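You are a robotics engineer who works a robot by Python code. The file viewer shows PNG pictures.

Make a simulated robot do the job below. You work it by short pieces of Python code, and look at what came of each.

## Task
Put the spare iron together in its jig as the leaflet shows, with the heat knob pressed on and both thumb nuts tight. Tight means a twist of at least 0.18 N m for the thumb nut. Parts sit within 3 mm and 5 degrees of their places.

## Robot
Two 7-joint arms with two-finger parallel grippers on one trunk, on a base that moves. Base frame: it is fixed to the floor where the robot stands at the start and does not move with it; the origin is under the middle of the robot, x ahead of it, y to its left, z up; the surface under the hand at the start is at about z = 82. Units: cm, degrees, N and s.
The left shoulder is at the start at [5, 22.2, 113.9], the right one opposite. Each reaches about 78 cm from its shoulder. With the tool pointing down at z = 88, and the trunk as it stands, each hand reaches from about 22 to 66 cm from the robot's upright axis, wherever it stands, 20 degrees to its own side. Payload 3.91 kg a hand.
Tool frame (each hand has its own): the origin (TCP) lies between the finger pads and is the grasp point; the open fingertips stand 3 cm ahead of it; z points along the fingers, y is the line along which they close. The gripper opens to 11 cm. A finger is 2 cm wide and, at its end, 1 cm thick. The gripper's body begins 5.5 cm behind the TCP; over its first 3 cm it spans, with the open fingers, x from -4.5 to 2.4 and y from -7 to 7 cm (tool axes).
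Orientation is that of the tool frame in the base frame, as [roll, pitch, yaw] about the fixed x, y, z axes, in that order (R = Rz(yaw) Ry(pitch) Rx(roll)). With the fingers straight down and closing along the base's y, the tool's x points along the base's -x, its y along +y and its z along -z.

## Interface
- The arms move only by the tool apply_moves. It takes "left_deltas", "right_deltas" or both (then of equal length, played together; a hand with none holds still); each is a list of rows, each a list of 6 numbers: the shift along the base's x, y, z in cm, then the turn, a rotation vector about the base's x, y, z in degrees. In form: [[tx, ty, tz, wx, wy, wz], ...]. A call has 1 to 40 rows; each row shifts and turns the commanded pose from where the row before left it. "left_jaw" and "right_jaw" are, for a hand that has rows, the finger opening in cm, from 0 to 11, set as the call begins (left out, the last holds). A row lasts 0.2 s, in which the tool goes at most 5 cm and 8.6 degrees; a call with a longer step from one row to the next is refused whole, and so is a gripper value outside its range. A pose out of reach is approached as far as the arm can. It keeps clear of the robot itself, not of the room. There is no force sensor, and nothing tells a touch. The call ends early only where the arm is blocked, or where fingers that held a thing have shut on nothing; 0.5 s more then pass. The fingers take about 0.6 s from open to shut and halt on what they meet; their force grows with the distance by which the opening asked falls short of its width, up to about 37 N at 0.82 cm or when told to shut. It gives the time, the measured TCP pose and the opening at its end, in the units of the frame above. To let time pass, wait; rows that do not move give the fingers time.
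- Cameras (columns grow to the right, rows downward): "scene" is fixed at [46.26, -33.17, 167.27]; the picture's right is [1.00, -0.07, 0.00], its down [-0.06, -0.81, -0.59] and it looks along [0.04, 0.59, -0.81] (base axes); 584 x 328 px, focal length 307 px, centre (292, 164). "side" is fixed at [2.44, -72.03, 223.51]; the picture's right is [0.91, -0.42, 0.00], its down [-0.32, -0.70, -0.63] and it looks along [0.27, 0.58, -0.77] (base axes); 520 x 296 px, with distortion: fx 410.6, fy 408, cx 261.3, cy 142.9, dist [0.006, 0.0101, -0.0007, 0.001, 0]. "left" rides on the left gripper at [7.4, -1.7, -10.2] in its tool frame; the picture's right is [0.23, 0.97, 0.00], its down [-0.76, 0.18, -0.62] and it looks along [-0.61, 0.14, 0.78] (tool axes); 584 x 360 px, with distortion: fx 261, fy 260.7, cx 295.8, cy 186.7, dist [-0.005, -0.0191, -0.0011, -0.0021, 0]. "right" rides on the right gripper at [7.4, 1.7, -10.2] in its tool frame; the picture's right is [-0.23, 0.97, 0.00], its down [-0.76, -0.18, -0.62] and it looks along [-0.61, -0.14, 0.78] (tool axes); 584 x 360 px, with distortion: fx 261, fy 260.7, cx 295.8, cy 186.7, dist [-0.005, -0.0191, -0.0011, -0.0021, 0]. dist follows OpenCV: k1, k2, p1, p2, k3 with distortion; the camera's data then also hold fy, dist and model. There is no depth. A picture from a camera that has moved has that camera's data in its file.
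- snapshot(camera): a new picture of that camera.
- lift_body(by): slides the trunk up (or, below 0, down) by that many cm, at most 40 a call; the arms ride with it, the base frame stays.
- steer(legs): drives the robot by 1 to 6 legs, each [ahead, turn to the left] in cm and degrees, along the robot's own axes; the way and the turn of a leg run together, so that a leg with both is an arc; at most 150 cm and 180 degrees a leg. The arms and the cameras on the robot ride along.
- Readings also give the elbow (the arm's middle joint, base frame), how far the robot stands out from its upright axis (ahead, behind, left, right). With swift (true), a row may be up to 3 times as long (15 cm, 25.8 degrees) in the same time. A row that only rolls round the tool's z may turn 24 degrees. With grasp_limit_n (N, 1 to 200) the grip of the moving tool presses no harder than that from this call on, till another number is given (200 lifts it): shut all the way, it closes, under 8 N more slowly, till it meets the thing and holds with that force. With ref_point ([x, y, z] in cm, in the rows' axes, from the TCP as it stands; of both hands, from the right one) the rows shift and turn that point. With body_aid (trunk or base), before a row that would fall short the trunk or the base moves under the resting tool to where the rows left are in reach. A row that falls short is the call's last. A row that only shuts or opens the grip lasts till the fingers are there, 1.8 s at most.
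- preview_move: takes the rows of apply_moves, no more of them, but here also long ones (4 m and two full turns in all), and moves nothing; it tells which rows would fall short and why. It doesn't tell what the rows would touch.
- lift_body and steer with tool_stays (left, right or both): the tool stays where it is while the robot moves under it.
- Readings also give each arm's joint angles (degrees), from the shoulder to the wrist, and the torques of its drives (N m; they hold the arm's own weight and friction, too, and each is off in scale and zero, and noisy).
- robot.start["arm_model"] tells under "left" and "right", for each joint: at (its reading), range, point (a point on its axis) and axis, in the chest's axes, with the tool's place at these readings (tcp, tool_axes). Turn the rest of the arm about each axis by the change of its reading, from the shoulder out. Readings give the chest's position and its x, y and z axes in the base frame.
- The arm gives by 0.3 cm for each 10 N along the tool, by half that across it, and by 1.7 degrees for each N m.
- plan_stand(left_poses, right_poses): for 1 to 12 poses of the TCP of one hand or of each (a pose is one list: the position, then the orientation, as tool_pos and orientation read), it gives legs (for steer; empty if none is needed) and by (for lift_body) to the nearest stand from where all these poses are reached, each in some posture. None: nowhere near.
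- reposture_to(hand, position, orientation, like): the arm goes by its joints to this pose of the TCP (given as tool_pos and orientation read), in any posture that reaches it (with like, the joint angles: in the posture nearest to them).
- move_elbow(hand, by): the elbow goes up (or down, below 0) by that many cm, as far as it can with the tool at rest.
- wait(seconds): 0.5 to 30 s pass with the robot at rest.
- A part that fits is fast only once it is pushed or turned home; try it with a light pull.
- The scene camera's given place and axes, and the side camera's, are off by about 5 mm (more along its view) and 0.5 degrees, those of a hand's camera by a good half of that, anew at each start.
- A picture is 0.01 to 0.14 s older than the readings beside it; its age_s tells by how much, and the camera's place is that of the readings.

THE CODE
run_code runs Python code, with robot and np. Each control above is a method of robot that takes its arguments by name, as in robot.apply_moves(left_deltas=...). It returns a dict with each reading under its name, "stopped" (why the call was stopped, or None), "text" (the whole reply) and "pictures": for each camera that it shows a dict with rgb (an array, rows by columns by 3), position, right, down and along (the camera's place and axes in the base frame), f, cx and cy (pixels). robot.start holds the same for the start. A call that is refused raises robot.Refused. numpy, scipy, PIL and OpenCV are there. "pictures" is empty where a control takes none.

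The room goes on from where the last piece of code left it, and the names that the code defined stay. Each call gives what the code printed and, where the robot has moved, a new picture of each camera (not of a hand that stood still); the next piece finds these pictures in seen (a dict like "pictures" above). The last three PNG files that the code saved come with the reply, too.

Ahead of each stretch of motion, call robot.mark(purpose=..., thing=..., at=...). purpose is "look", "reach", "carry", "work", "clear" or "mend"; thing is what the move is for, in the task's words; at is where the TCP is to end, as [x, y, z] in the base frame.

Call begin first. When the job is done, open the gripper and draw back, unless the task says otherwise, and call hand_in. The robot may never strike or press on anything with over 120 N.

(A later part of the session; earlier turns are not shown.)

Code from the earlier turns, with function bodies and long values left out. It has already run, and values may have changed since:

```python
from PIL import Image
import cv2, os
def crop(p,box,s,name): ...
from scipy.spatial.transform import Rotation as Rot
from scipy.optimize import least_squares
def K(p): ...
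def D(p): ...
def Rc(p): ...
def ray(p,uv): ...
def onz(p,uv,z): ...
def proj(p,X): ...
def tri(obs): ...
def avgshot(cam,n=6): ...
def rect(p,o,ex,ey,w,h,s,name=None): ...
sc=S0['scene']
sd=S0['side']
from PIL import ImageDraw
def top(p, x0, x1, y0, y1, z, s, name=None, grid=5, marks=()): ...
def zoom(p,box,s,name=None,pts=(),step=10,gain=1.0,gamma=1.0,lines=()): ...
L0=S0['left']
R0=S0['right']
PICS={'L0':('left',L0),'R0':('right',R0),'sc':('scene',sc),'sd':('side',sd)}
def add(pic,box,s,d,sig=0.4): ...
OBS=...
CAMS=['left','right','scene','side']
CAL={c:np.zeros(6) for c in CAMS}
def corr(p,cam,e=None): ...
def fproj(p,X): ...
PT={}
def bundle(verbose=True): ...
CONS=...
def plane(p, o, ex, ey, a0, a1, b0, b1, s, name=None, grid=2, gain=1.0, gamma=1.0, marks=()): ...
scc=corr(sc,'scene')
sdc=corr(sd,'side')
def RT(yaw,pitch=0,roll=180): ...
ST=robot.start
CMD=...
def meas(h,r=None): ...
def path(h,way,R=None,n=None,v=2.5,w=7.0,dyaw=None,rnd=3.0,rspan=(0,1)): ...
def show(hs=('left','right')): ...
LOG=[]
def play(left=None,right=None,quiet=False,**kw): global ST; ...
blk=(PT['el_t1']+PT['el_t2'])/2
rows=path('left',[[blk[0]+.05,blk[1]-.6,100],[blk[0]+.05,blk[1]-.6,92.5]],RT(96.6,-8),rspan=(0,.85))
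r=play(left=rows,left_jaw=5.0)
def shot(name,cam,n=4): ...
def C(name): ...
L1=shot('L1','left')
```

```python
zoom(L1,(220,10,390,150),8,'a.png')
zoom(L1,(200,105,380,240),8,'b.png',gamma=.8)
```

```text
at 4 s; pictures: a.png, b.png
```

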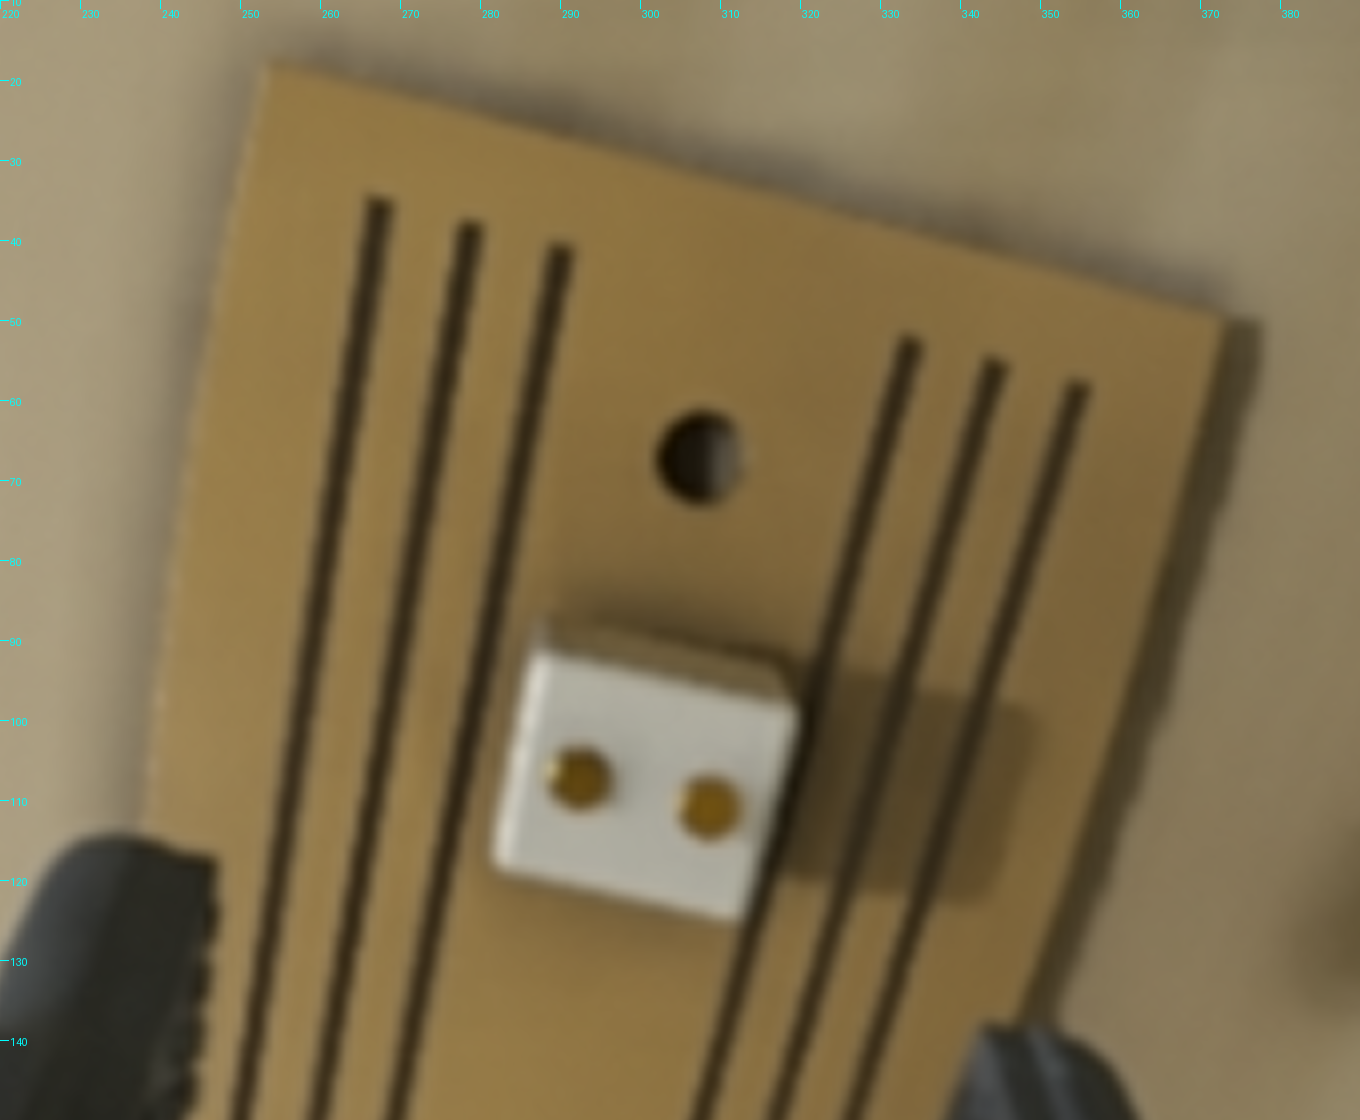

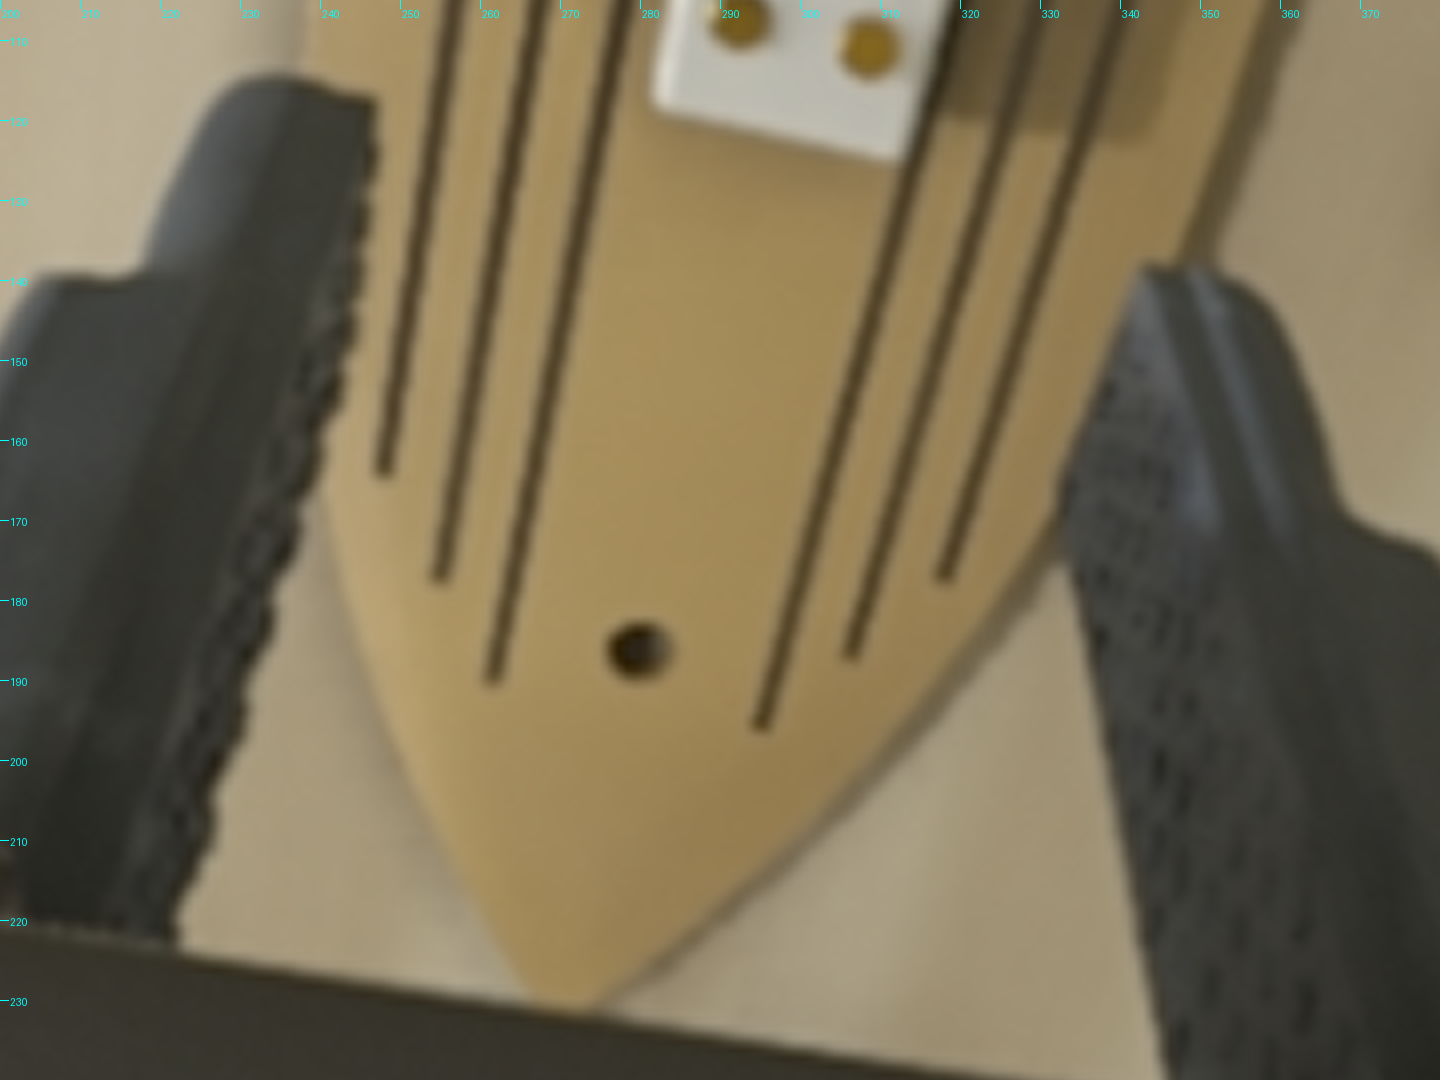

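```python
add('L1',(220,10),8,dict(el_R=(703,458),el_hn=(266,62,.7),el_hf=(1225,318),el_t1=(579,777),el_t2=(708,808),
   el_a1=(381,199),el_a2=(472,222),el_a3=(563,244),el_a4=(913,337),el_a5=(997,358),el_a6=(1080,380),el_c1=(533,650,.7),el_c2=(803,708,.7),el_c3=(742,925,.7),el_c4=(490,868,.7)))
add('L1',(200,105),8,dict(el_F=(642,652),el_b1=(383,478),el_b2=(439,584),el_b3=(491,686),el_b4=(759,733),el_b5=(849,661),el_b6=(943,583)))
add('L0',(250,60),6,dict(el_a1=(968,297),el_a2=(957,326),el_a3=(946,356),el_a4=(899,463),el_a5=(890,488),el_a6=(880,514),el_b1=(580,252),el_b2=(525,276),el_b3=(473,301),el_b4=(450,415),el_b5=(489,446),el_b6=(525,476),el_c1=(847,387,.7),el_c2=(820,472,.7),el_c3=(743,463,.7)))
add('sc',(240,80),8,dict(el_hf=(293,92,.7)))
def tool2w(p,cam,Xt):
    # tool frame from the picture's own (nominal) camera pose
    sg=-1 if cam=='left' else 1
    pos,R=meas(cam,p['st']); return pos+R.apply(Xt)
L0['st']=R0['st']={k:v for k,v in robot.start.items() if k!='pictures'}
for n in['L0','L1','R0']:
    cam,p=PICS[n]; pos,R=meas(cam,p['st']); print(n,R.inv().apply(p['position']-pos).round(3),R.inv().apply(Rc(p)).round(4).tolist())
zoom(L0,(50,210,220,275),8,'a.png',gamma=.6);zoom(L0,(390,260,520,310),8,'b.png',gamma=.6)
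ims=[zoom(L0,(50,210,220,275),8,gamma=.6),zoom(L0,(370,255,540,315),8,gamma=.6),zoom(R0,(60,245,230,305),8,gamma=.6),zoom(R0,(350,200,520,260),8,gamma=.6)]
def vstack(ims,name):
    W=max(i.width for i in ims);o=Image.new('RGB',(W,sum(i.height for i in ims)));y=0
    for i in ims:o.paste(i,(0,y));y+=i.height
    o.save(name)
def hstack(ims,name):
    H=max(i.height for i in ims);o=Image.new('RGB',(sum(i.width for i in ims),H));x=0
    for i in ims:o.paste(i,(x,0));x+=i.width
    o.save(name)
os.remove('b.png');vstack(ims,'a.png')
```

```text
L0 [  7.273  -1.699 -10.313] [[0.228, 0.9737, 0.0022], [-0.7618, 0.1798, -0.6223], [-0.6063, 0.1402, 0.7828]]
L1 [  7.116  -1.807 -10.29 ] [[0.2281, 0.9736, -0.0005], [-0.7606, 0.1779, -0.6243], [-0.6078, 0.1428, 0.7812]]
R0 [  7.282   1.64  -10.263] [[-0.2276, 0.9737, -0.0011], [-0.7627, -0.179, -0.6215], [-0.6054, -0.1406, 0.7834]]
at 4 s; pictures: a.png
```

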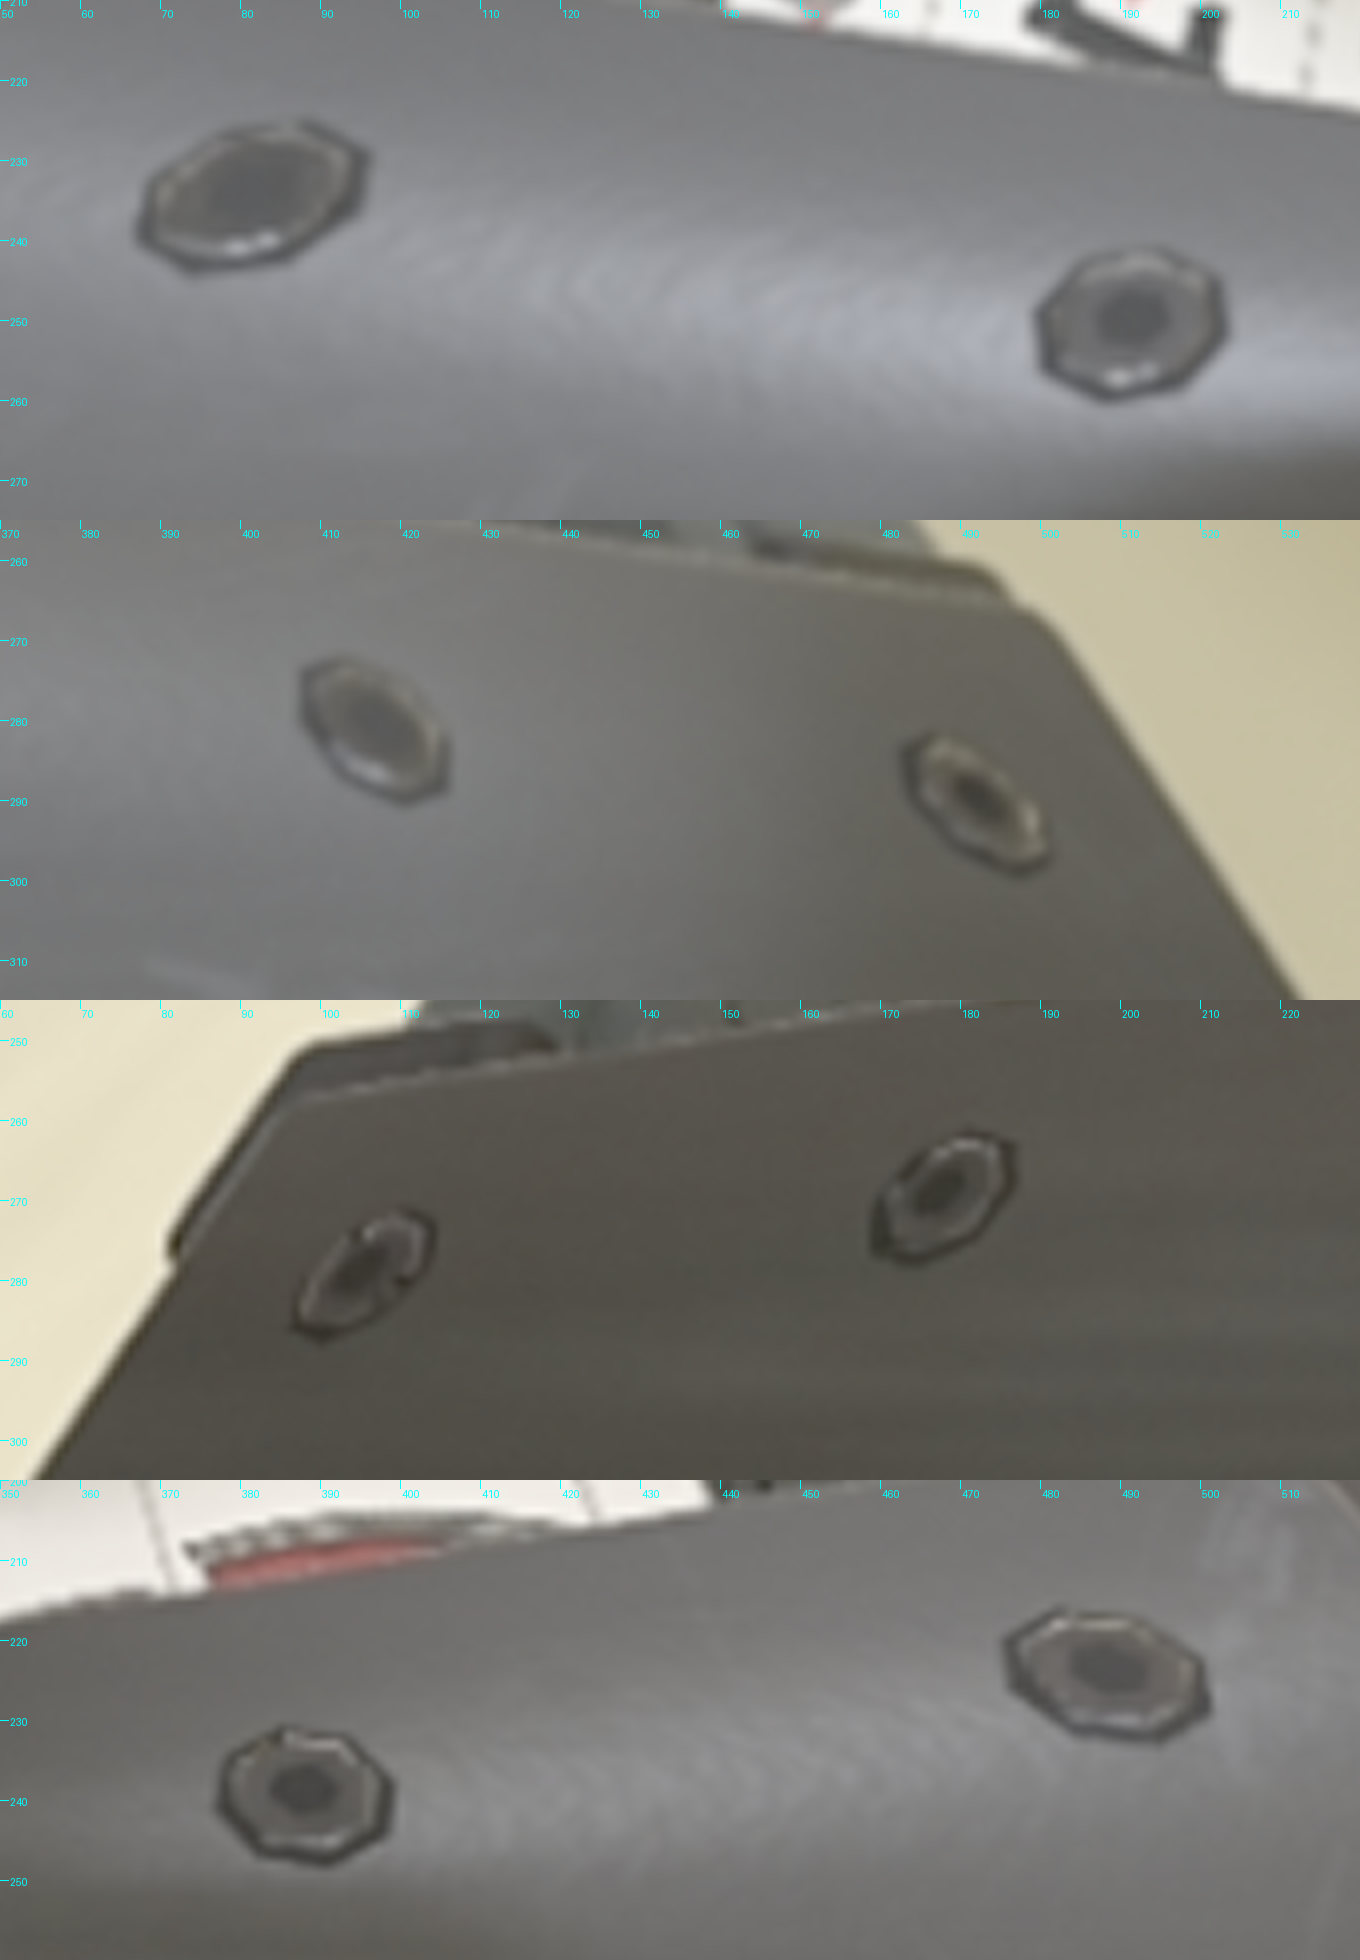

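```python
def ortho(M):
    u,s,vt=np.linalg.svd(np.array(M,float)); return u@vt
MOUNT={'left':(np.array([7.35,-1.7,-10.24]),ortho([[.228,.9737,0],[-.7617,.1785,-.6227],[-.6065,.1418,.7824]])),
       'right':(np.array([7.35,1.7,-10.24]),ortho([[-.228,.9737,0],[-.7617,-.1785,-.6227],[-.6065,-.1418,.7824]]))}
INTR={k:L0[k] for k in('f','fy','cx','cy','dist')}
def toolcam(cam,e=None):
    m,M=MOUNT[cam]; q=dict(INTR,position=m,right=M[0],down=M[1],along=M[2]); return corr(q,cam,e)
def toolpose(name):
    cam,p=PICS[name]
    if 'tp' not in p:
        pos,R=meas(cam,p['st']); m,M=MOUNT[cam]
        R2=Rot.from_matrix(Rc(p).T@M); Rm=Rot.concatenate([R,R2]).mean()
        p['tp']=(0.6*pos+0.4*(p['position']-Rm.apply(m)),Rm)
    return p['tp']
PE={}
def TP(name,pe=None):
    pos,R=toolpose(name); pe=PE.get(name,np.zeros(6)) if pe is None else pe
    return pos+pe[:3],Rot.from_rotvec(np.radians(pe[3:]))*R
def camat(cam,pos,R,e=None):
    q=toolcam(cam,e); Rm=R.as_matrix()
    q['position']=pos+Rm@q['position']
    for k in('right','down','along'): q[k]=Rm@q[k]
    return q
def C(name,e=None,pe=None):
    cam,p=PICS[name]
    if cam in('scene','side'): return corr(p,cam,e)
    q=camat(cam,*TP(name,pe),e); q['rgb']=p['rgb']; return q
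TOBS=[('left',lambda d:d['T_s']*[1,-1,1],(81.7,234.4),.4),('left',lambda d:np.r_[d['T_s'][0],-d['T_s2'][1],d['T_s'][2]],(191.5,250.2),.4),
 ('left',lambda d:np.r_[d['T_s'][0],d['T_s2'][1],d['T_s'][2]],(416.8,281.0),.4),('left',lambda d:d['T_s'],(492.0,290.3),.4),
 ('right',lambda d:d['T_s']*[1,-1,1],(105.3,279.3),.4),('right',lambda d:np.r_[d['T_s'][0],-d['T_s2'][1],d['T_s'][2]],(177.8,269.4),.4),
 ('right',lambda d:np.r_[d['T_s'][0],d['T_s2'][1],d['T_s'][2]],(388.0,239.2),.4),('right',lambda d:d['T_s'],(488.4,224.1),.4)]
def fing(side,op): return lambda d:np.r_[d['T_f'][0],side*(op/2+d['T_f'][1]),d['T_f'][2]]
TOBS+=[('left',fing(-1,11),(187.4,104.4),.6),('left',fing(1,11),(393,149.5),.6),('right',fing(1,11),(398.7,104.5),.6),('right',fing(-1,11),(199,147.8),.6),('left',fing(-1,4.99),(247.1,117.4),.6),('left',fing(1,4.99),(342.6,138.1),.6)]
PT['T_s']=np.array([2.4,4.9,-6]);PT['T_s2']=np.array([0,2.6,0]);PT['T_f']=np.array([1,0,3.])
CONS.append(lambda d:(d['T_f']-[1,0,3])/[.08,.05,.08])
from scipy.sparse import lil_matrix
def bundle(verbose=True):
    names=sorted({o[1] for o in OBS}|{k for k in PT if k.startswith('T_')})
    hp=[k for k in PICS if PICS[k][0] in('left','right') and any(o[0]==k for o in OBS)]
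    x0=[]
    for n in names:
        if n in PT: x0.append(PT[n]); continue
        ob=[(C(o[0]),o[2]) for o in OBS if o[1]==n]
        x0.append(tri(ob)[0] if len(ob)>1 else onz(*ob[0],83))
    X0=np.array(x0); o2=24+6*len(hp)
    x0=np.r_[np.concatenate([CAL[c] for c in CAMS]),np.concatenate([PE.get(k,np.zeros(6)) for k in hp]),X0.ravel()]
    grp={k:[o for o in OBS if o[0]==k] for k in PICS}
    grp={k:(np.array([names.index(o[1]) for o in g]),np.array([o[2] for o in g]),np.array([o[3] for o in g])) for k,g in grp.items() if g}
    cache={}
    def cc(k,e,pe):
        key=(k,e.tobytes(),None if pe is None else pe.tobytes())
        if key not in cache: cache[key]=toolcam(k[1],e) if isinstance(k,tuple) else C(k,e,pe)
        return cache[key]
    def f(x,rep=False):
        E={c:x[6*i:6*i+6] for i,c in enumerate(CAMS)};pe={k:x[24+6*i:30+6*i] for i,k in enumerate(hp)};X=x[o2:].reshape(-1,3);r=[]
        d=dict(zip(names,X))
        for k,(ix,uv,sg) in grp.items():
            cam,p=PICS[k]; e=fproj(cc(k,E[cam],pe.get(k)),X[ix])-uv; r.append((e/sg[:,None]).ravel())
            if rep: print(k,'rms %.2f'%np.sqrt((e**2).mean()),pe[k].round(2) if k in pe else '',[(names[i],np.round(a,1).tolist()) for i,a,s_ in zip(ix,e,sg) if np.abs(a).max()>2.2*s_])
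        te=np.array([(fproj(cc(('t',cam),E[cam],None),fn(d))[0]-uv)/sg for cam,fn,uv,sg in TOBS]); r.append(te.ravel())
        if rep: print('tool obs rms %.2f'%np.sqrt((te**2).mean()))
        for c in CAMS:
            sg=np.array([.25,.25,.3,.3,.3,.3]) if c in('left','right') else np.array([.5,.5,.9,.5,.5,.5])
            r.append(E[c]/sg)
        for k in hp:
            b=PICS[k][1].get('bias'); off=np.zeros(6) if b is None else b(d,k)
            r.append((pe[k]-off)/.06)
        for c in CONS: r.append(np.atleast_1d(c(d)))
        r.append(((X-X0)/50).ravel())
        return np.concatenate(r)
    s=least_squares(f,x0,loss='soft_l1',f_scale=1.5,max_nfev=25,ftol=1e-5)
    f(s.x,True)
    Cv=np.linalg.inv(s.jac.T@s.jac); sdv=np.sqrt(np.diag(Cv))
    for i,c in enumerate(CAMS): CAL[c]=s.x[6*i:6*i+6]; print(c,CAL[c].round(2),sdv[6*i:6*i+6].round(2))
    for i,k in enumerate(hp): PE[k]=s.x[24+6*i:30+6*i]
    for i,n in enumerate(names):
        PT[n]=s.x[o2+3*i:o2+3+3*i]
        if verbose is True or (verbose and any(n.startswith(v) for v in verbose)): print(n,PT[n].round(2),sdv[o2+3*i:o2+3+3*i].round(2))
CONS.append(lambda d:np.array([d[k][2]-d['el_F'][2] for k in d if k[:4] in('el_a','el_b') or k=='el_hf'])/.04)
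CONS.append(lambda d:np.array([d[k][2]-d['el_c1'][2] for k in('el_c2','el_c3','el_c4')])/.02)
import time;t0=time.time()
bundle(['el_F','el_R','el_t','el_c','s','T_','h_','tab','jig']);print(time.time()-t0)
print(np.linalg.norm(PT['sF_b']-PT['sR_b']))
```

```text
L0 rms 0.46 [-0.02 -0.07  0.11 -0.03 -0.01 -0.04] [('el_t1', [1.4, 1.1]), ('el_t2', [1.5, 1.0])]
R0 rms 0.20 [-0.05  0.05 -0.    0.02  0.02  0.03] []
sc rms 0.31  []
sd rms 0.50  []
L1 rms 0.43 [-0.16 -0.17 -0.02  0.02  0.01  0.02] [('el_R', [-0.7, 1.4]), ('el_t1', [-0.2, 1.0])]
tool obs rms 0.95
left [ 0.14 -0.    0.29 -0.11 -0.04  0.09] [0.04 0.09 0.15 0.16 0.11 0.07]
right [-0.06  0.17 -0.14  0.07  0.07 -0.2 ] [0.04 0.09 0.16 0.18 0.12 0.07]
scene [-0.16  0.21 -0.17 -0.29  0.02  0.13] [0.38 0.36 0.34 0.2  0.21 0.18]
side [ 0.05  0.03  0.16 -0.1  -0.12 -0.01] [0.45 0.46 0.6  0.15 0.15 0.17]
T_f [1.04 0.21 3.04] [0.07 0.05 0.08]
T_s [ 2.29  4.83 -6.52] [0.11 0.11 0.12]
T_s2 [0.   2.65 0.  ] [50.    0.06 50.  ]
el_F [44.38 52.12 82.26] [0.12 0.11 0.21]
el_R [43.15 62.46 82.41] [0.13 0.13 0.24]
el_c1 [42.17 60.72 83.7 ] [0.13 0.14 0.27]
el_c2 [44.65 61.07 83.71] [0.14 0.14 0.27]
el_c3 [44.87 58.98 83.72] [0.14 0.14 0.27]
el_c4 [42.4  58.64 83.82] [0.13 0.14 0.31]
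el_t1 [42.82 59.87 84.69] [0.12 0.14 0.27]
el_t2 [43.99 60.04 84.69] [0.12 0.13 0.27]
el_toe [45.03 46.18 82.57] [0.28 0.15 0.52]
h_f [50.66 43.4  88.39] [0.17 0.1  0.3 ]
h_n [40.42 41.71 88.39] [0.15 0.09 0.3 ]
jig_hf [54.49 38.95 83.43] [0.17 0.13 0.23]
jig_hn [39.85 37.28 83.44] [0.13 0.09 0.23]
jig_tf [57.33 14.76 83.44] [0.2  0.13 0.24]
jig_tn [42.81 13.16 83.44] [0.14 0.1  0.23]
sF_b [49.02 22.58 84.3 ] [0.13 0.08 0.22]
sF_t [49.02 22.58 95.15] [0.13 0.08 0.2 ]
sR_b [47.81 32.89 84.3 ] [0.13 0.08 0.21]
sR_t [47.81 32.88 95.15] [0.13 0.09 0.2 ]
sole_hf [52.26 36.18 84.28] [0.14 0.1  0.21]
sole_hn [42.73 35.02 84.28] [0.12 0.09 0.21]
sole_toe [49.77 15.84 84.29] [0.13 0.09 0.21]
tab_ln [34.01 68.43 81.82] [0.18 0.29 0.33]
tab_rf [ 85.19 -11.74  81.82] [0.39 0.29 0.33]
tab_rn [ 43.87 -16.98  81.82] [0.17 0.2  0.32]
3.1969807147979736
10.382573283604689
at 4 s; pictures: none, as the robot has not moved
```

```python
import scipy.optimize as so
def least_squares(f,x0,**kw):
    s=so.least_squares(f,x0,method='lm',max_nfev=15*len(x0),ftol=1e-6)
    return so.least_squares(f,s.x,x_scale='jac',**kw)
bundle(['el_F','el_R','el_t','el_c','s','T_','h_','tab','jig'])
print(np.linalg.norm(PT['sF_b']-PT['sR_b']))
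```

```text
L0 rms 0.21 [ 0.03  0.01  0.02  0.   -0.02 -0.02] []
R0 rms 0.20 [-0.01  0.01 -0.02 -0.01  0.01  0.02] []
sc rms 0.25  []
sd rms 0.50  []
L1 rms 0.06 [-0.01 -0.02 -0.   -0.    0.    0.  ] []
tool obs rms 0.40
left [ 0.2  -0.01  0.62 -0.23 -0.13  0.06] [0.03 0.08 0.12 0.15 0.09 0.07]
right [-0.11  0.15  0.22 -0.05  0.12 -0.16] [0.03 0.08 0.12 0.16 0.12 0.07]
scene [ 0.01  0.39 -0.6  -0.34  0.18  0.02] [0.37 0.38 0.33 0.2  0.2  0.18]
side [ 0.11  0.09 -0.67 -0.13  0.   -0.04] [0.45 0.46 0.59 0.15 0.15 0.17]
T_f [0.98 0.08 2.97] [0.06 0.04 0.08]
T_s [ 2.41  4.54 -6.48] [0.09 0.06 0.11]
T_s2 [0.   2.49 0.  ] [50.    0.04 50.  ]
el_F [44.59 52.14 82.25] [0.07 0.07 0.16]
el_R [43.4  62.52 82.24] [0.07 0.08 0.17]
el_c1 [42.35 60.75 84.1 ] [0.07 0.08 0.19]
el_c2 [44.77 61.08 84.1 ] [0.08 0.08 0.19]
el_c3 [44.98 59.05 84.1 ] [0.08 0.08 0.19]
el_c4 [42.58 58.79 84.1 ] [0.08 0.09 0.19]
el_t1 [43.08 59.85 84.15] [0.06 0.07 0.17]
el_t2 [44.28 59.98 84.15] [0.07 0.07 0.17]
el_toe [45.47 46.37 82.25] [0.13 0.12 0.17]
h_f [51.16 43.57 87.76] [0.13 0.08 0.27]
h_n [40.86 41.86 87.76] [0.12 0.07 0.27]
jig_hf [55.02 39.12 82.83] [0.14 0.11 0.19]
jig_hn [40.25 37.4  82.83] [0.09 0.07 0.19]
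jig_tf [57.91 14.71 82.84] [0.17 0.13 0.2 ]
jig_tn [43.22 13.08 82.83] [0.11 0.09 0.19]
sF_b [49.48 22.6  83.72] [0.09 0.07 0.17]
sF_t [49.48 22.6  94.65] [0.09 0.07 0.16]
sR_b [48.27 32.98 83.72] [0.1  0.07 0.17]
sR_t [48.27 32.97 94.65] [0.1  0.07 0.16]
sole_hf [52.76 36.3  83.71] [0.1  0.08 0.17]
sole_hn [43.14 35.13 83.71] [0.09 0.07 0.17]
sole_toe [50.25 15.79 83.71] [0.1  0.08 0.17]
tab_ln [34.37 68.74 81.24] [0.15 0.26 0.3 ]
tab_rf [ 86.03 -12.04  81.24] [0.37 0.28 0.3 ]
tab_rn [ 44.27 -17.32  81.24] [0.15 0.19 0.29]
10.443631779401516
at 4 s; pictures: none, as the robot has not moved
```

```python
robot.mark(purpose='reach',thing='heating element',at=[43.7,59.6,85.7])
play(left=path('left',[[43.66,59.4,88.5],[43.68,59.57,85.68]],v=2.0),quiet=True)
Z=[[0]*6]
play(left=Z,left_jaw=0,grasp_limit_n=25)
L2=shot('L2','left')
zoom(L2,(120,0,470,250),4,'a.png',pts=fproj(C('L2'),[PT[k] for k in PT if k[:2] in('el',)]),step=20)
```

```text
left [44.34 59.51 87.11] [178.5, -8.7, 96.7] open 0.0 | err [ 0.66 -0.06  1.43] [ 0.87 -1.39 -0.12]
   q [-64.2, 123.8, 16.3, 58.6, 125.6, -55.4, -98.7] tq [-1.64, 0.71, -1.69, 0.77, 0.45, -0.22, -0.12] elb [21.26, 46.81, 119.45]
t 7.5 stopped None chest [-0.17, -0.27, 113.82]
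at 8 s; pictures: scene, left, side, a.png
```

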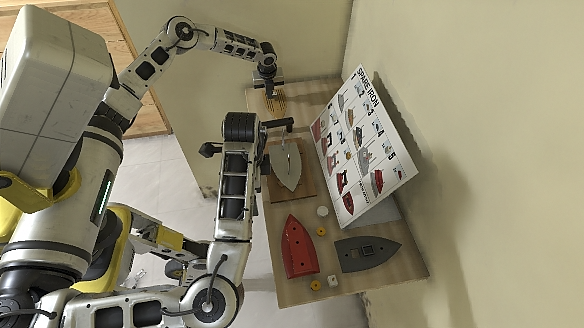

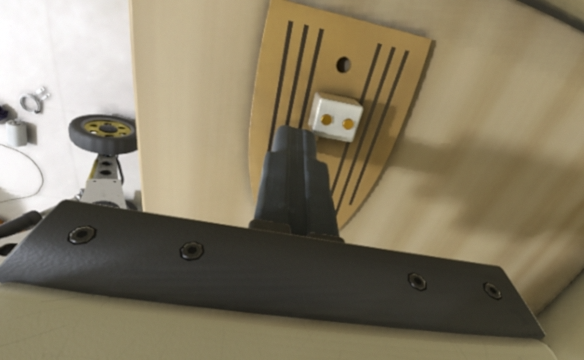

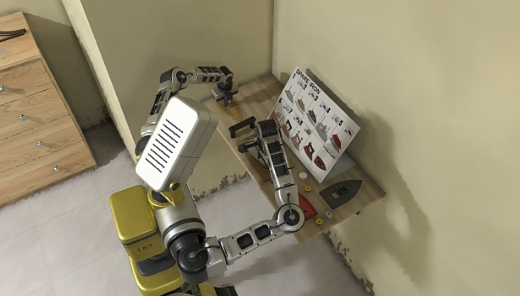

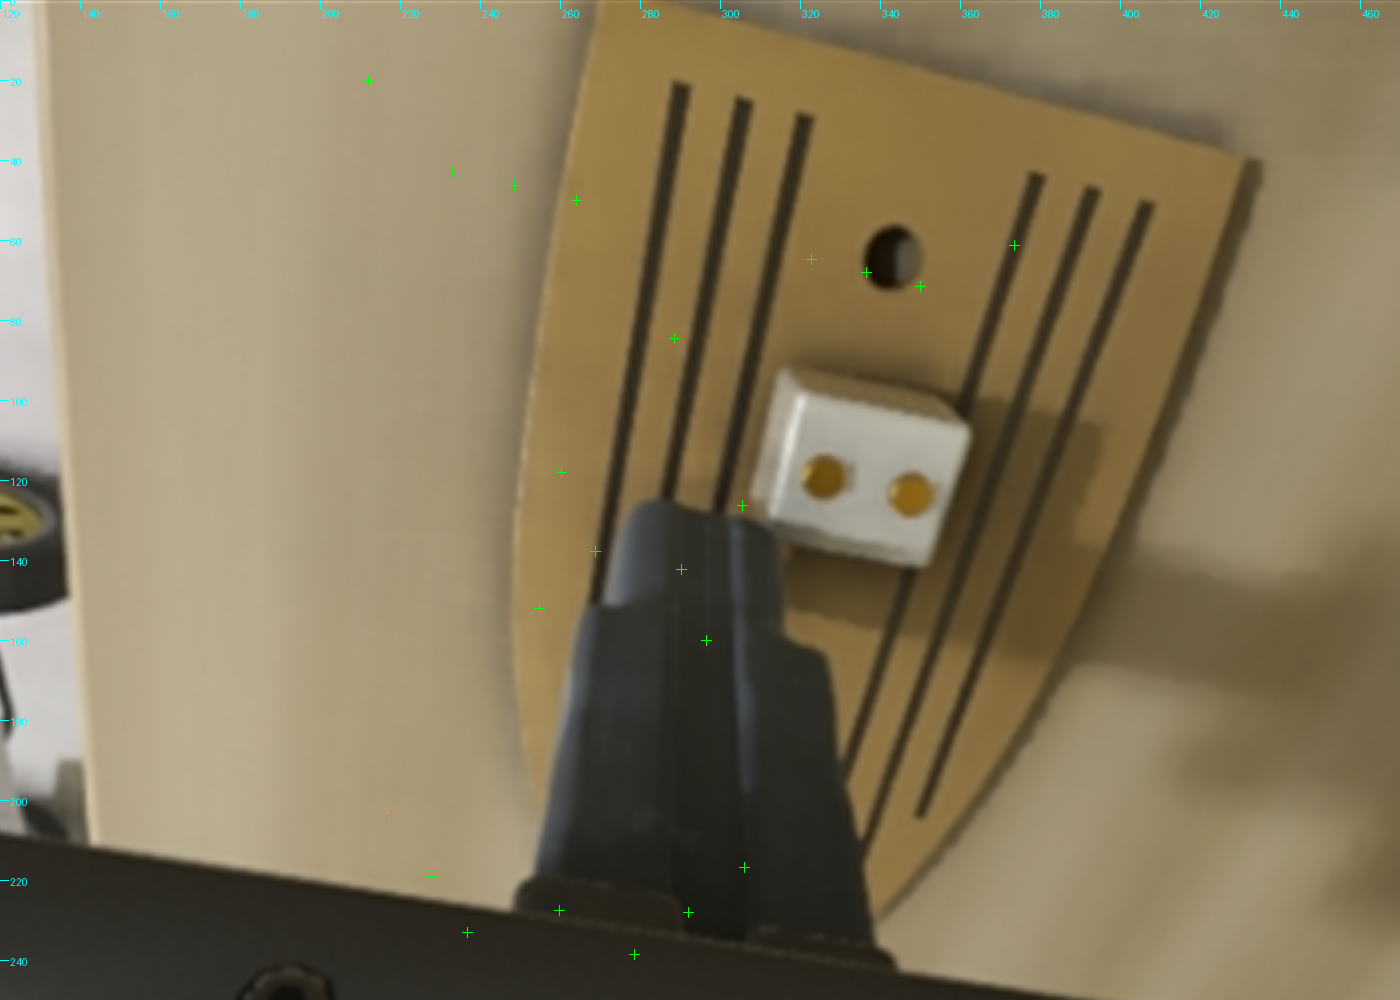

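```python
print(LOG[-2]['text']);print(LOG[-1]['text'])
sc2=shot('sc2','scene');R2=shot('R2','right');sd2=shot('sd2','side')
print(LOG[-2]['pictures'].keys())
hstack([zoom(LOG[-3]['pictures']['scene'],(215,20,320,140),5,gain=1.3),zoom(LOG[-2]['pictures']['scene'],(215,20,320,140),5,gain=1.3),zoom(sc2,(215,20,320,140),5,gain=1.3)],'a.png')
vstack([zoom(LOG[-2]['pictures']['left'],(0,0,584,300),2,step=20),zoom(L2,(0,0,584,300),2,step=20)],'b.png')
vstack([zoom(R0,(0,0,584,300),2,step=20),zoom(R2,(0,0,584,300),2,step=20)],'c.png')
```

```text
clock: 5.5
left_tool_pos: [44.08, 59.45, 87.03]
left_orientation: [178.0, -8.5, 96.9]
left_opening: 4.9
left_joint angles: [-63.5, 123.3, 15.7, 59.8, 125.1, -54.5, -98.1]
left_joint torques: [-0.45, 1.93, -0.79, 0.11, 0.21, 0.82, 0.01]
left_elbow: [20.93, 46.97, 119.58]
right_tool_pos: [39.69, 4.9, 106.93]
right_orientation: [179.8, 0.2, 179.9]
right_opening: 11.0
right_joint angles: [89.8, 1.2, -66.7, 84.7, 87.5, -113.2, 83.0]
right_joint torques: [11.09, 0.19, 5.74, 0.1, 0.03, 0.11, 0.06]
right_elbow: [34.68, -21.01, 114.61]
left joints allow a turn about the tool's z of: [70.0, -280.0]
trunk travel left (down, up): [-38.1, 10.1]
robot x, y, heading: [-0.24, 0.04, -0.0]
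stands out: [49.8, 29.3, 67.4, 29.3]
chest position: [-0.29, -0.31, 113.83]
chest axes: [[1.0, 0.0003, 0.0029], [-0.0003, 1.0, 0.0034], [-0.0029, -0.0034, 1.0]]
clock: 7.5
left_tool_pos: [44.34, 59.51, 87.11]
left_orientation: [178.5, -8.7, 96.7]
left_opening: 0.0
left_joint angles: [-64.2, 123.8, 16.3, 58.6, 125.6, -55.4, -98.7]
left_joint torques: [-1.64, 0.71, -1.69, 0.77, 0.45, -0.22, -0.12]
left_elbow: [21.26, 46.81, 119.45]
right_tool_pos: [39.91, 4.92, 106.91]
right_orientation: [179.8, 0.1, 179.9]
right_opening: 11.0
right_joint angles: [89.9, 1.2, -66.6, 84.6, 87.6, -113.2, 82.9]
right_joint torques: [11.37, 0.37, 4.78, 0.59, -0.04, 0.04, 0.05]
right_elbow: [34.68, -21.01, 114.61]
left joints allow a turn about the tool's z of: [70.0, -280.0]
trunk travel left (down, up): [-38.1, 10.1]
robot x, y, heading: [-0.22, 0.05, -0.0]
stands out: [50.1, 29.3, 67.5, 29.3]
chest position: [-0.17, -0.27, 113.82]
chest axes: [[1.0, 0.0, 0.0021], [0.0, 1.0, 0.0027], [-0.0021, -0.0027, 1.0]]
dict_keys([])
Traceback (most recent call last):
  File "code16", line 5, in <module>
    hstack([zoom(LOG[-3]['pictures']['scene'],(215,20,320,140),5,gain=1.3),zoom(LOG[-2]['pictures']['scene'],(215,20,320,140),5,gain=1.3),zoom(sc2,(215,20,320,140),5,gain=1.3)],'a.png')
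                 ~~~~~~~~~~~~~~~~~~~^^^^^^^^^
KeyError: 'scene'
at 8 s; pictures: none, as the robot has not moved
```

```python
hstack([zoom(sc,(225,20,310,140),8,gain=1.3),zoom(sc2,(225,20,310,140),8,gain=1.3,pts=fproj(C('sc2'),[meas('left')[0]+meas('left')[1].apply(v) for v in([0,0,3],[0,0,-19])]))],'a.png')
hstack([zoom(sd,(185,40,270,150),8,gain=1.3),zoom(sd2,(185,40,270,150),8,gain=1.3,pts=fproj(C('sd2'),[meas('left')[0]+meas('left')[1].apply(v) for v in([0,0,3],[0,0,-19])]))],'b.png')
vstack([zoom(R0,(0,0,584,300),2,step=20),zoom(R2,(0,0,584,300),2,step=20)],'c.png')
print({k:v for k,v in L2.items() if k not in('rgb','st')})
uv=np.array([(682,82),(745,98),(806,114),(1039,172),(1094,186),(1148,201),(893,258),(919,818),(1247,159),(823,476),(911,495)])/4+[120,0]
X=np.array([PT[k] for k in['el_a1','el_a2','el_a3','el_a4','el_a5','el_a6','el_R','el_b6','el_hf','el_t1','el_t2']])
c0=(PT['el_t1']+PT['el_t2'])/2
s=so.least_squares(lambda x:(fproj(C('L2'),Rot.from_rotvec(np.radians(x[3:])).apply(X-c0)+c0+x[:3])-uv).ravel(),np.zeros(6));print(s.x.round(2),s.fun.round(1))
```

```text
{'position': array([41.79, 64.94, 98.34]), 'right': array([0.9408, 0.3336, 0.0602]), 'down': array([ 0.2591, -0.8224,  0.5065]), 'along': array([ 0.2185, -0.461 , -0.8601]), 'f': 261.0, 'cx': 295.8, 'cy': 186.7, 'fy': 260.7, 'dist': array([-0.005 , -0.0191, -0.0011, -0.0021,  0.    ]), 'model': 'radial', 'age_s': 0.037, 'tp': (array([44.37153346, 59.49609199, 87.12994236]), Rotation.from_matrix(array([[-0.11536801,  0.99328192,  0.00901362],
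                            [ 0.98187772,  0.11266052,  0.15239339],
                            [ 0.15035412,  0.0264316 , -0.98827881]])))}
[ 2.54  1.97  0.09 -0.06  0.05  0.95] [ 0.1  0.2 -0.1 -0.   0.2 -0.5  0.   0.3  0.   0.1  0.1 -0.1  0.3  0.2 -0.1  0.1 -0.2 -0.4  0.1  0.2 -0.4 -0.1]
at 8 s; pictures: a.png, b.png, c.png
```

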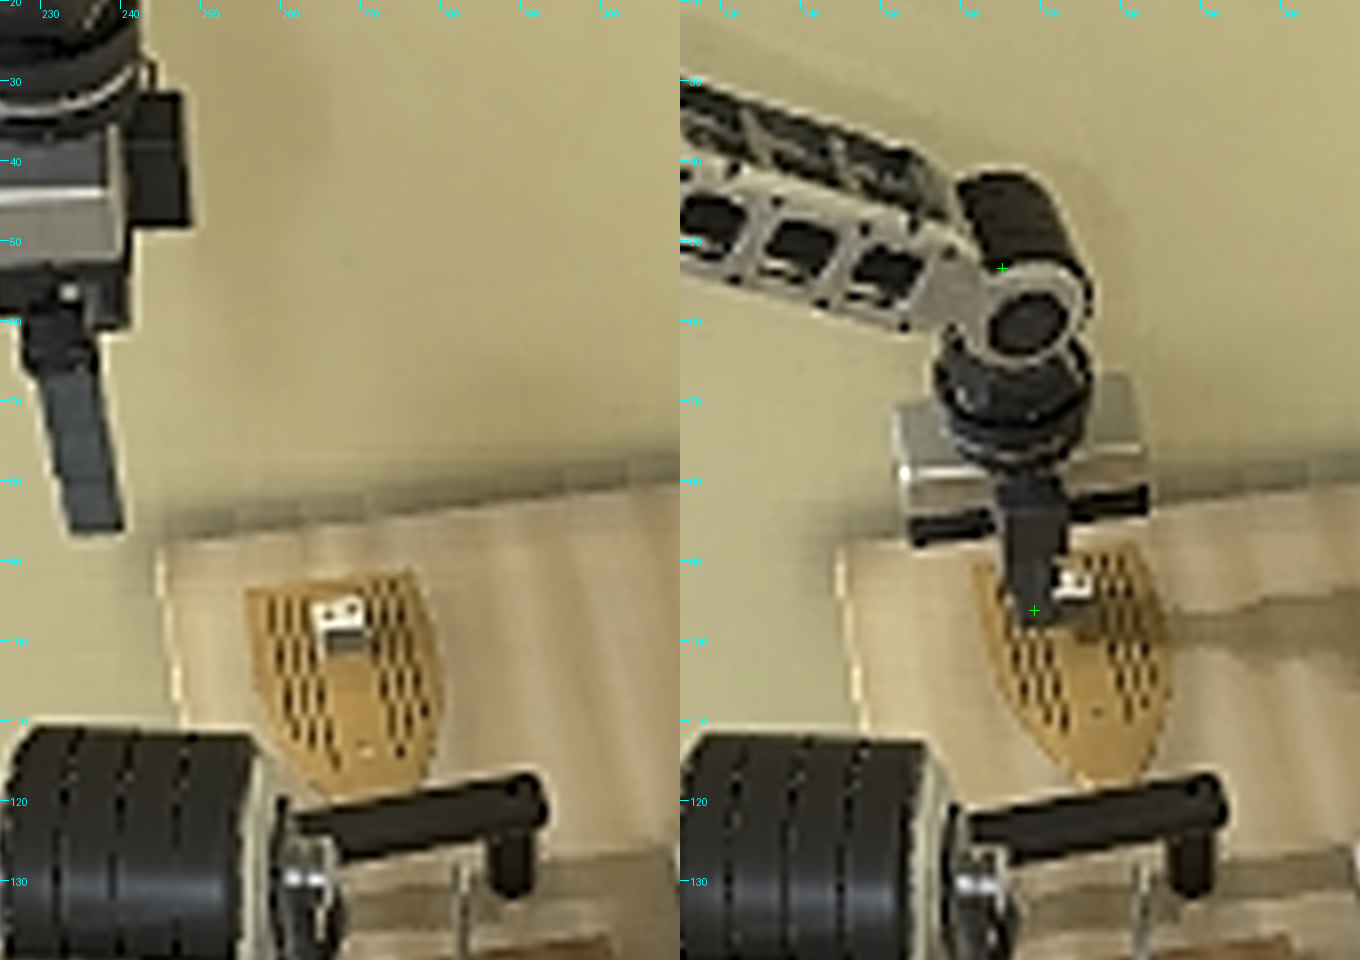

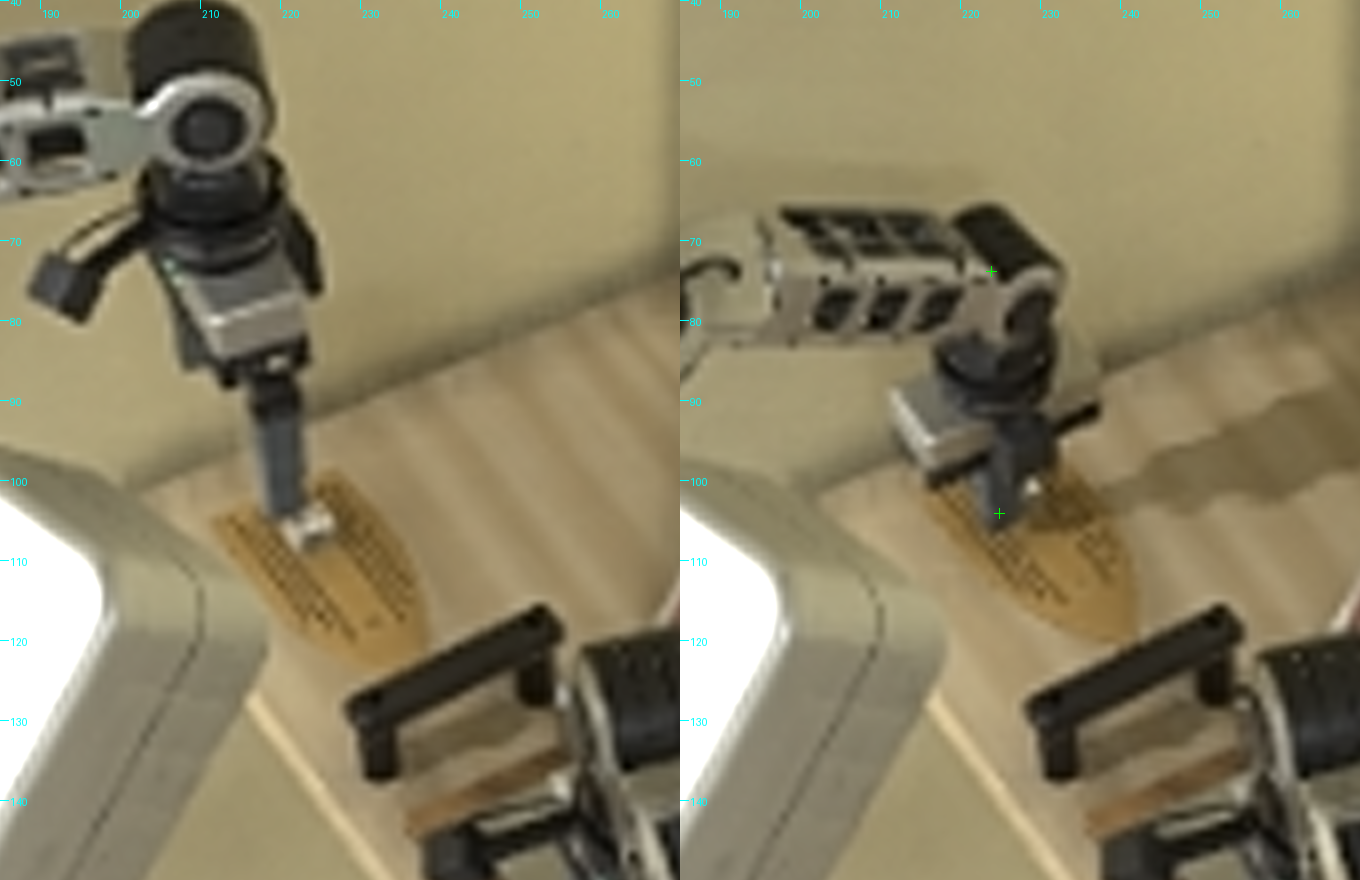

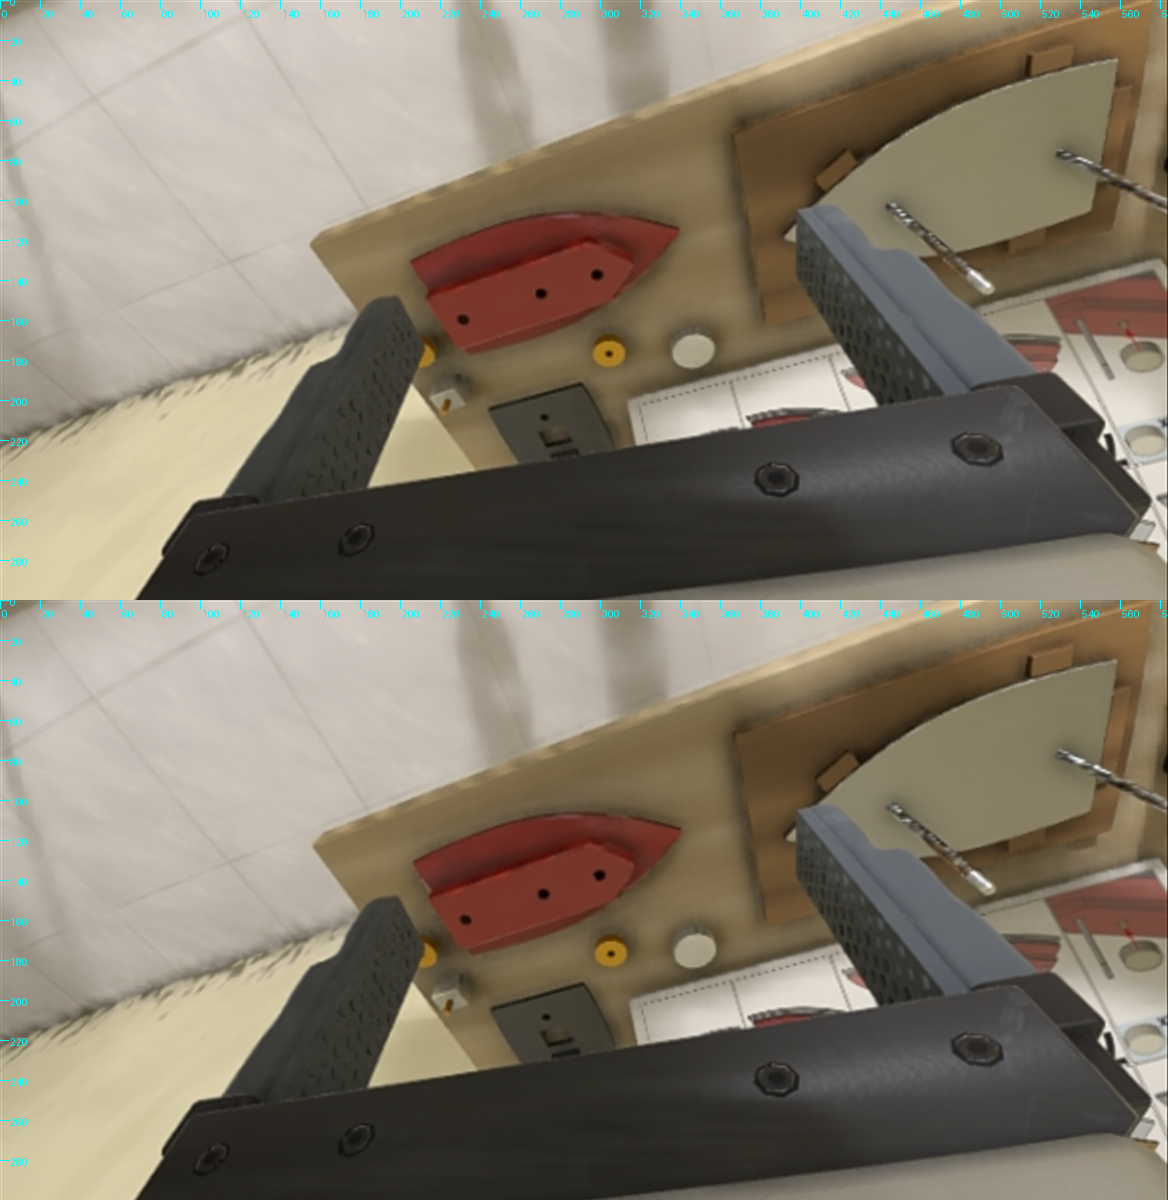

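```python
hh=np.array([np.cos(np.radians(96.6)),np.sin(np.radians(96.6)),0]); ll=np.array([hh[1],-hh[0],0])
for uv in [(203,199),(220,196)]: print(onz(C('sc'),uv,0)@hh)
for uv in [(196,201),(245,178)]: print(onz(C('sd'),uv,0)@hh)
print('edge',[round(onz(C('L1'),uv,81.8)@hh,2) for uv in[(540,25),(540,18)]])
robot.mark(purpose='mend',thing='heating element',at=[46.2,61.0,88.4])
play(left=path('left',[[44.1,59.55,88.3]],v=1.5))
Rg=RT(97.5,-12.5); cc_=np.array([46.21,61.87,83.4]); tg=cc_-2.3*Rg.apply([0,0,1]); print(tg)
play(left=path('left',[tg-2.7*Rg.apply([0,0,1])],Rg,v=1.5),left_jaw=5.0)
L3=shot('L3','left')
zoom(L3,(120,0,470,250),4,'a.png',pts=fproj(C('L3'),Rot.from_rotvec(np.radians(s.x[3:])).apply(X-c0)+c0+s.x[:3]),step=20)
```

```text
63.82176337635468
64.00064723363363
64.3522350735199
63.55207379306229
edge [np.float64(64.03), np.float64(64.43)]
left [44.08 59.54 88.3 ] [-179.9, -7.8, 96.6] open 0.0 | err [-0.02 -0.01  0.  ] [-0.21  0.08  0.01]
   q [-61.8, 123.5, 16.2, 58.8, 125.1, -58.9, -99.2] tq [9.15, 6.4, 2.66, -4.46, -0.14, 0.2, -0.05] elb [20.99, 46.47, 120.03]
t 8.4 stopped None chest [0.04, -0.05, 113.89]
[46.27497739 61.37644773 85.64548082]
left [46.24 60.87 88.34] [179.8, -11.9, 97.3] open 5.01 | err [-0.11  0.07  0.06] [-0.57 -0.27 -0.24]
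   q [-66.2, 135.4, 0.2, 50.9, 146.8, -53.9, -106.4] tq [11.0, 4.31, 0.49, -5.19, -0.32, 0.4, 0.01] elb [25.28, 43.07, 120.42]
t 9.3 stopped None chest [0.1, 0.05, 113.94]
at 9 s; pictures: scene, left, side, a.png
```

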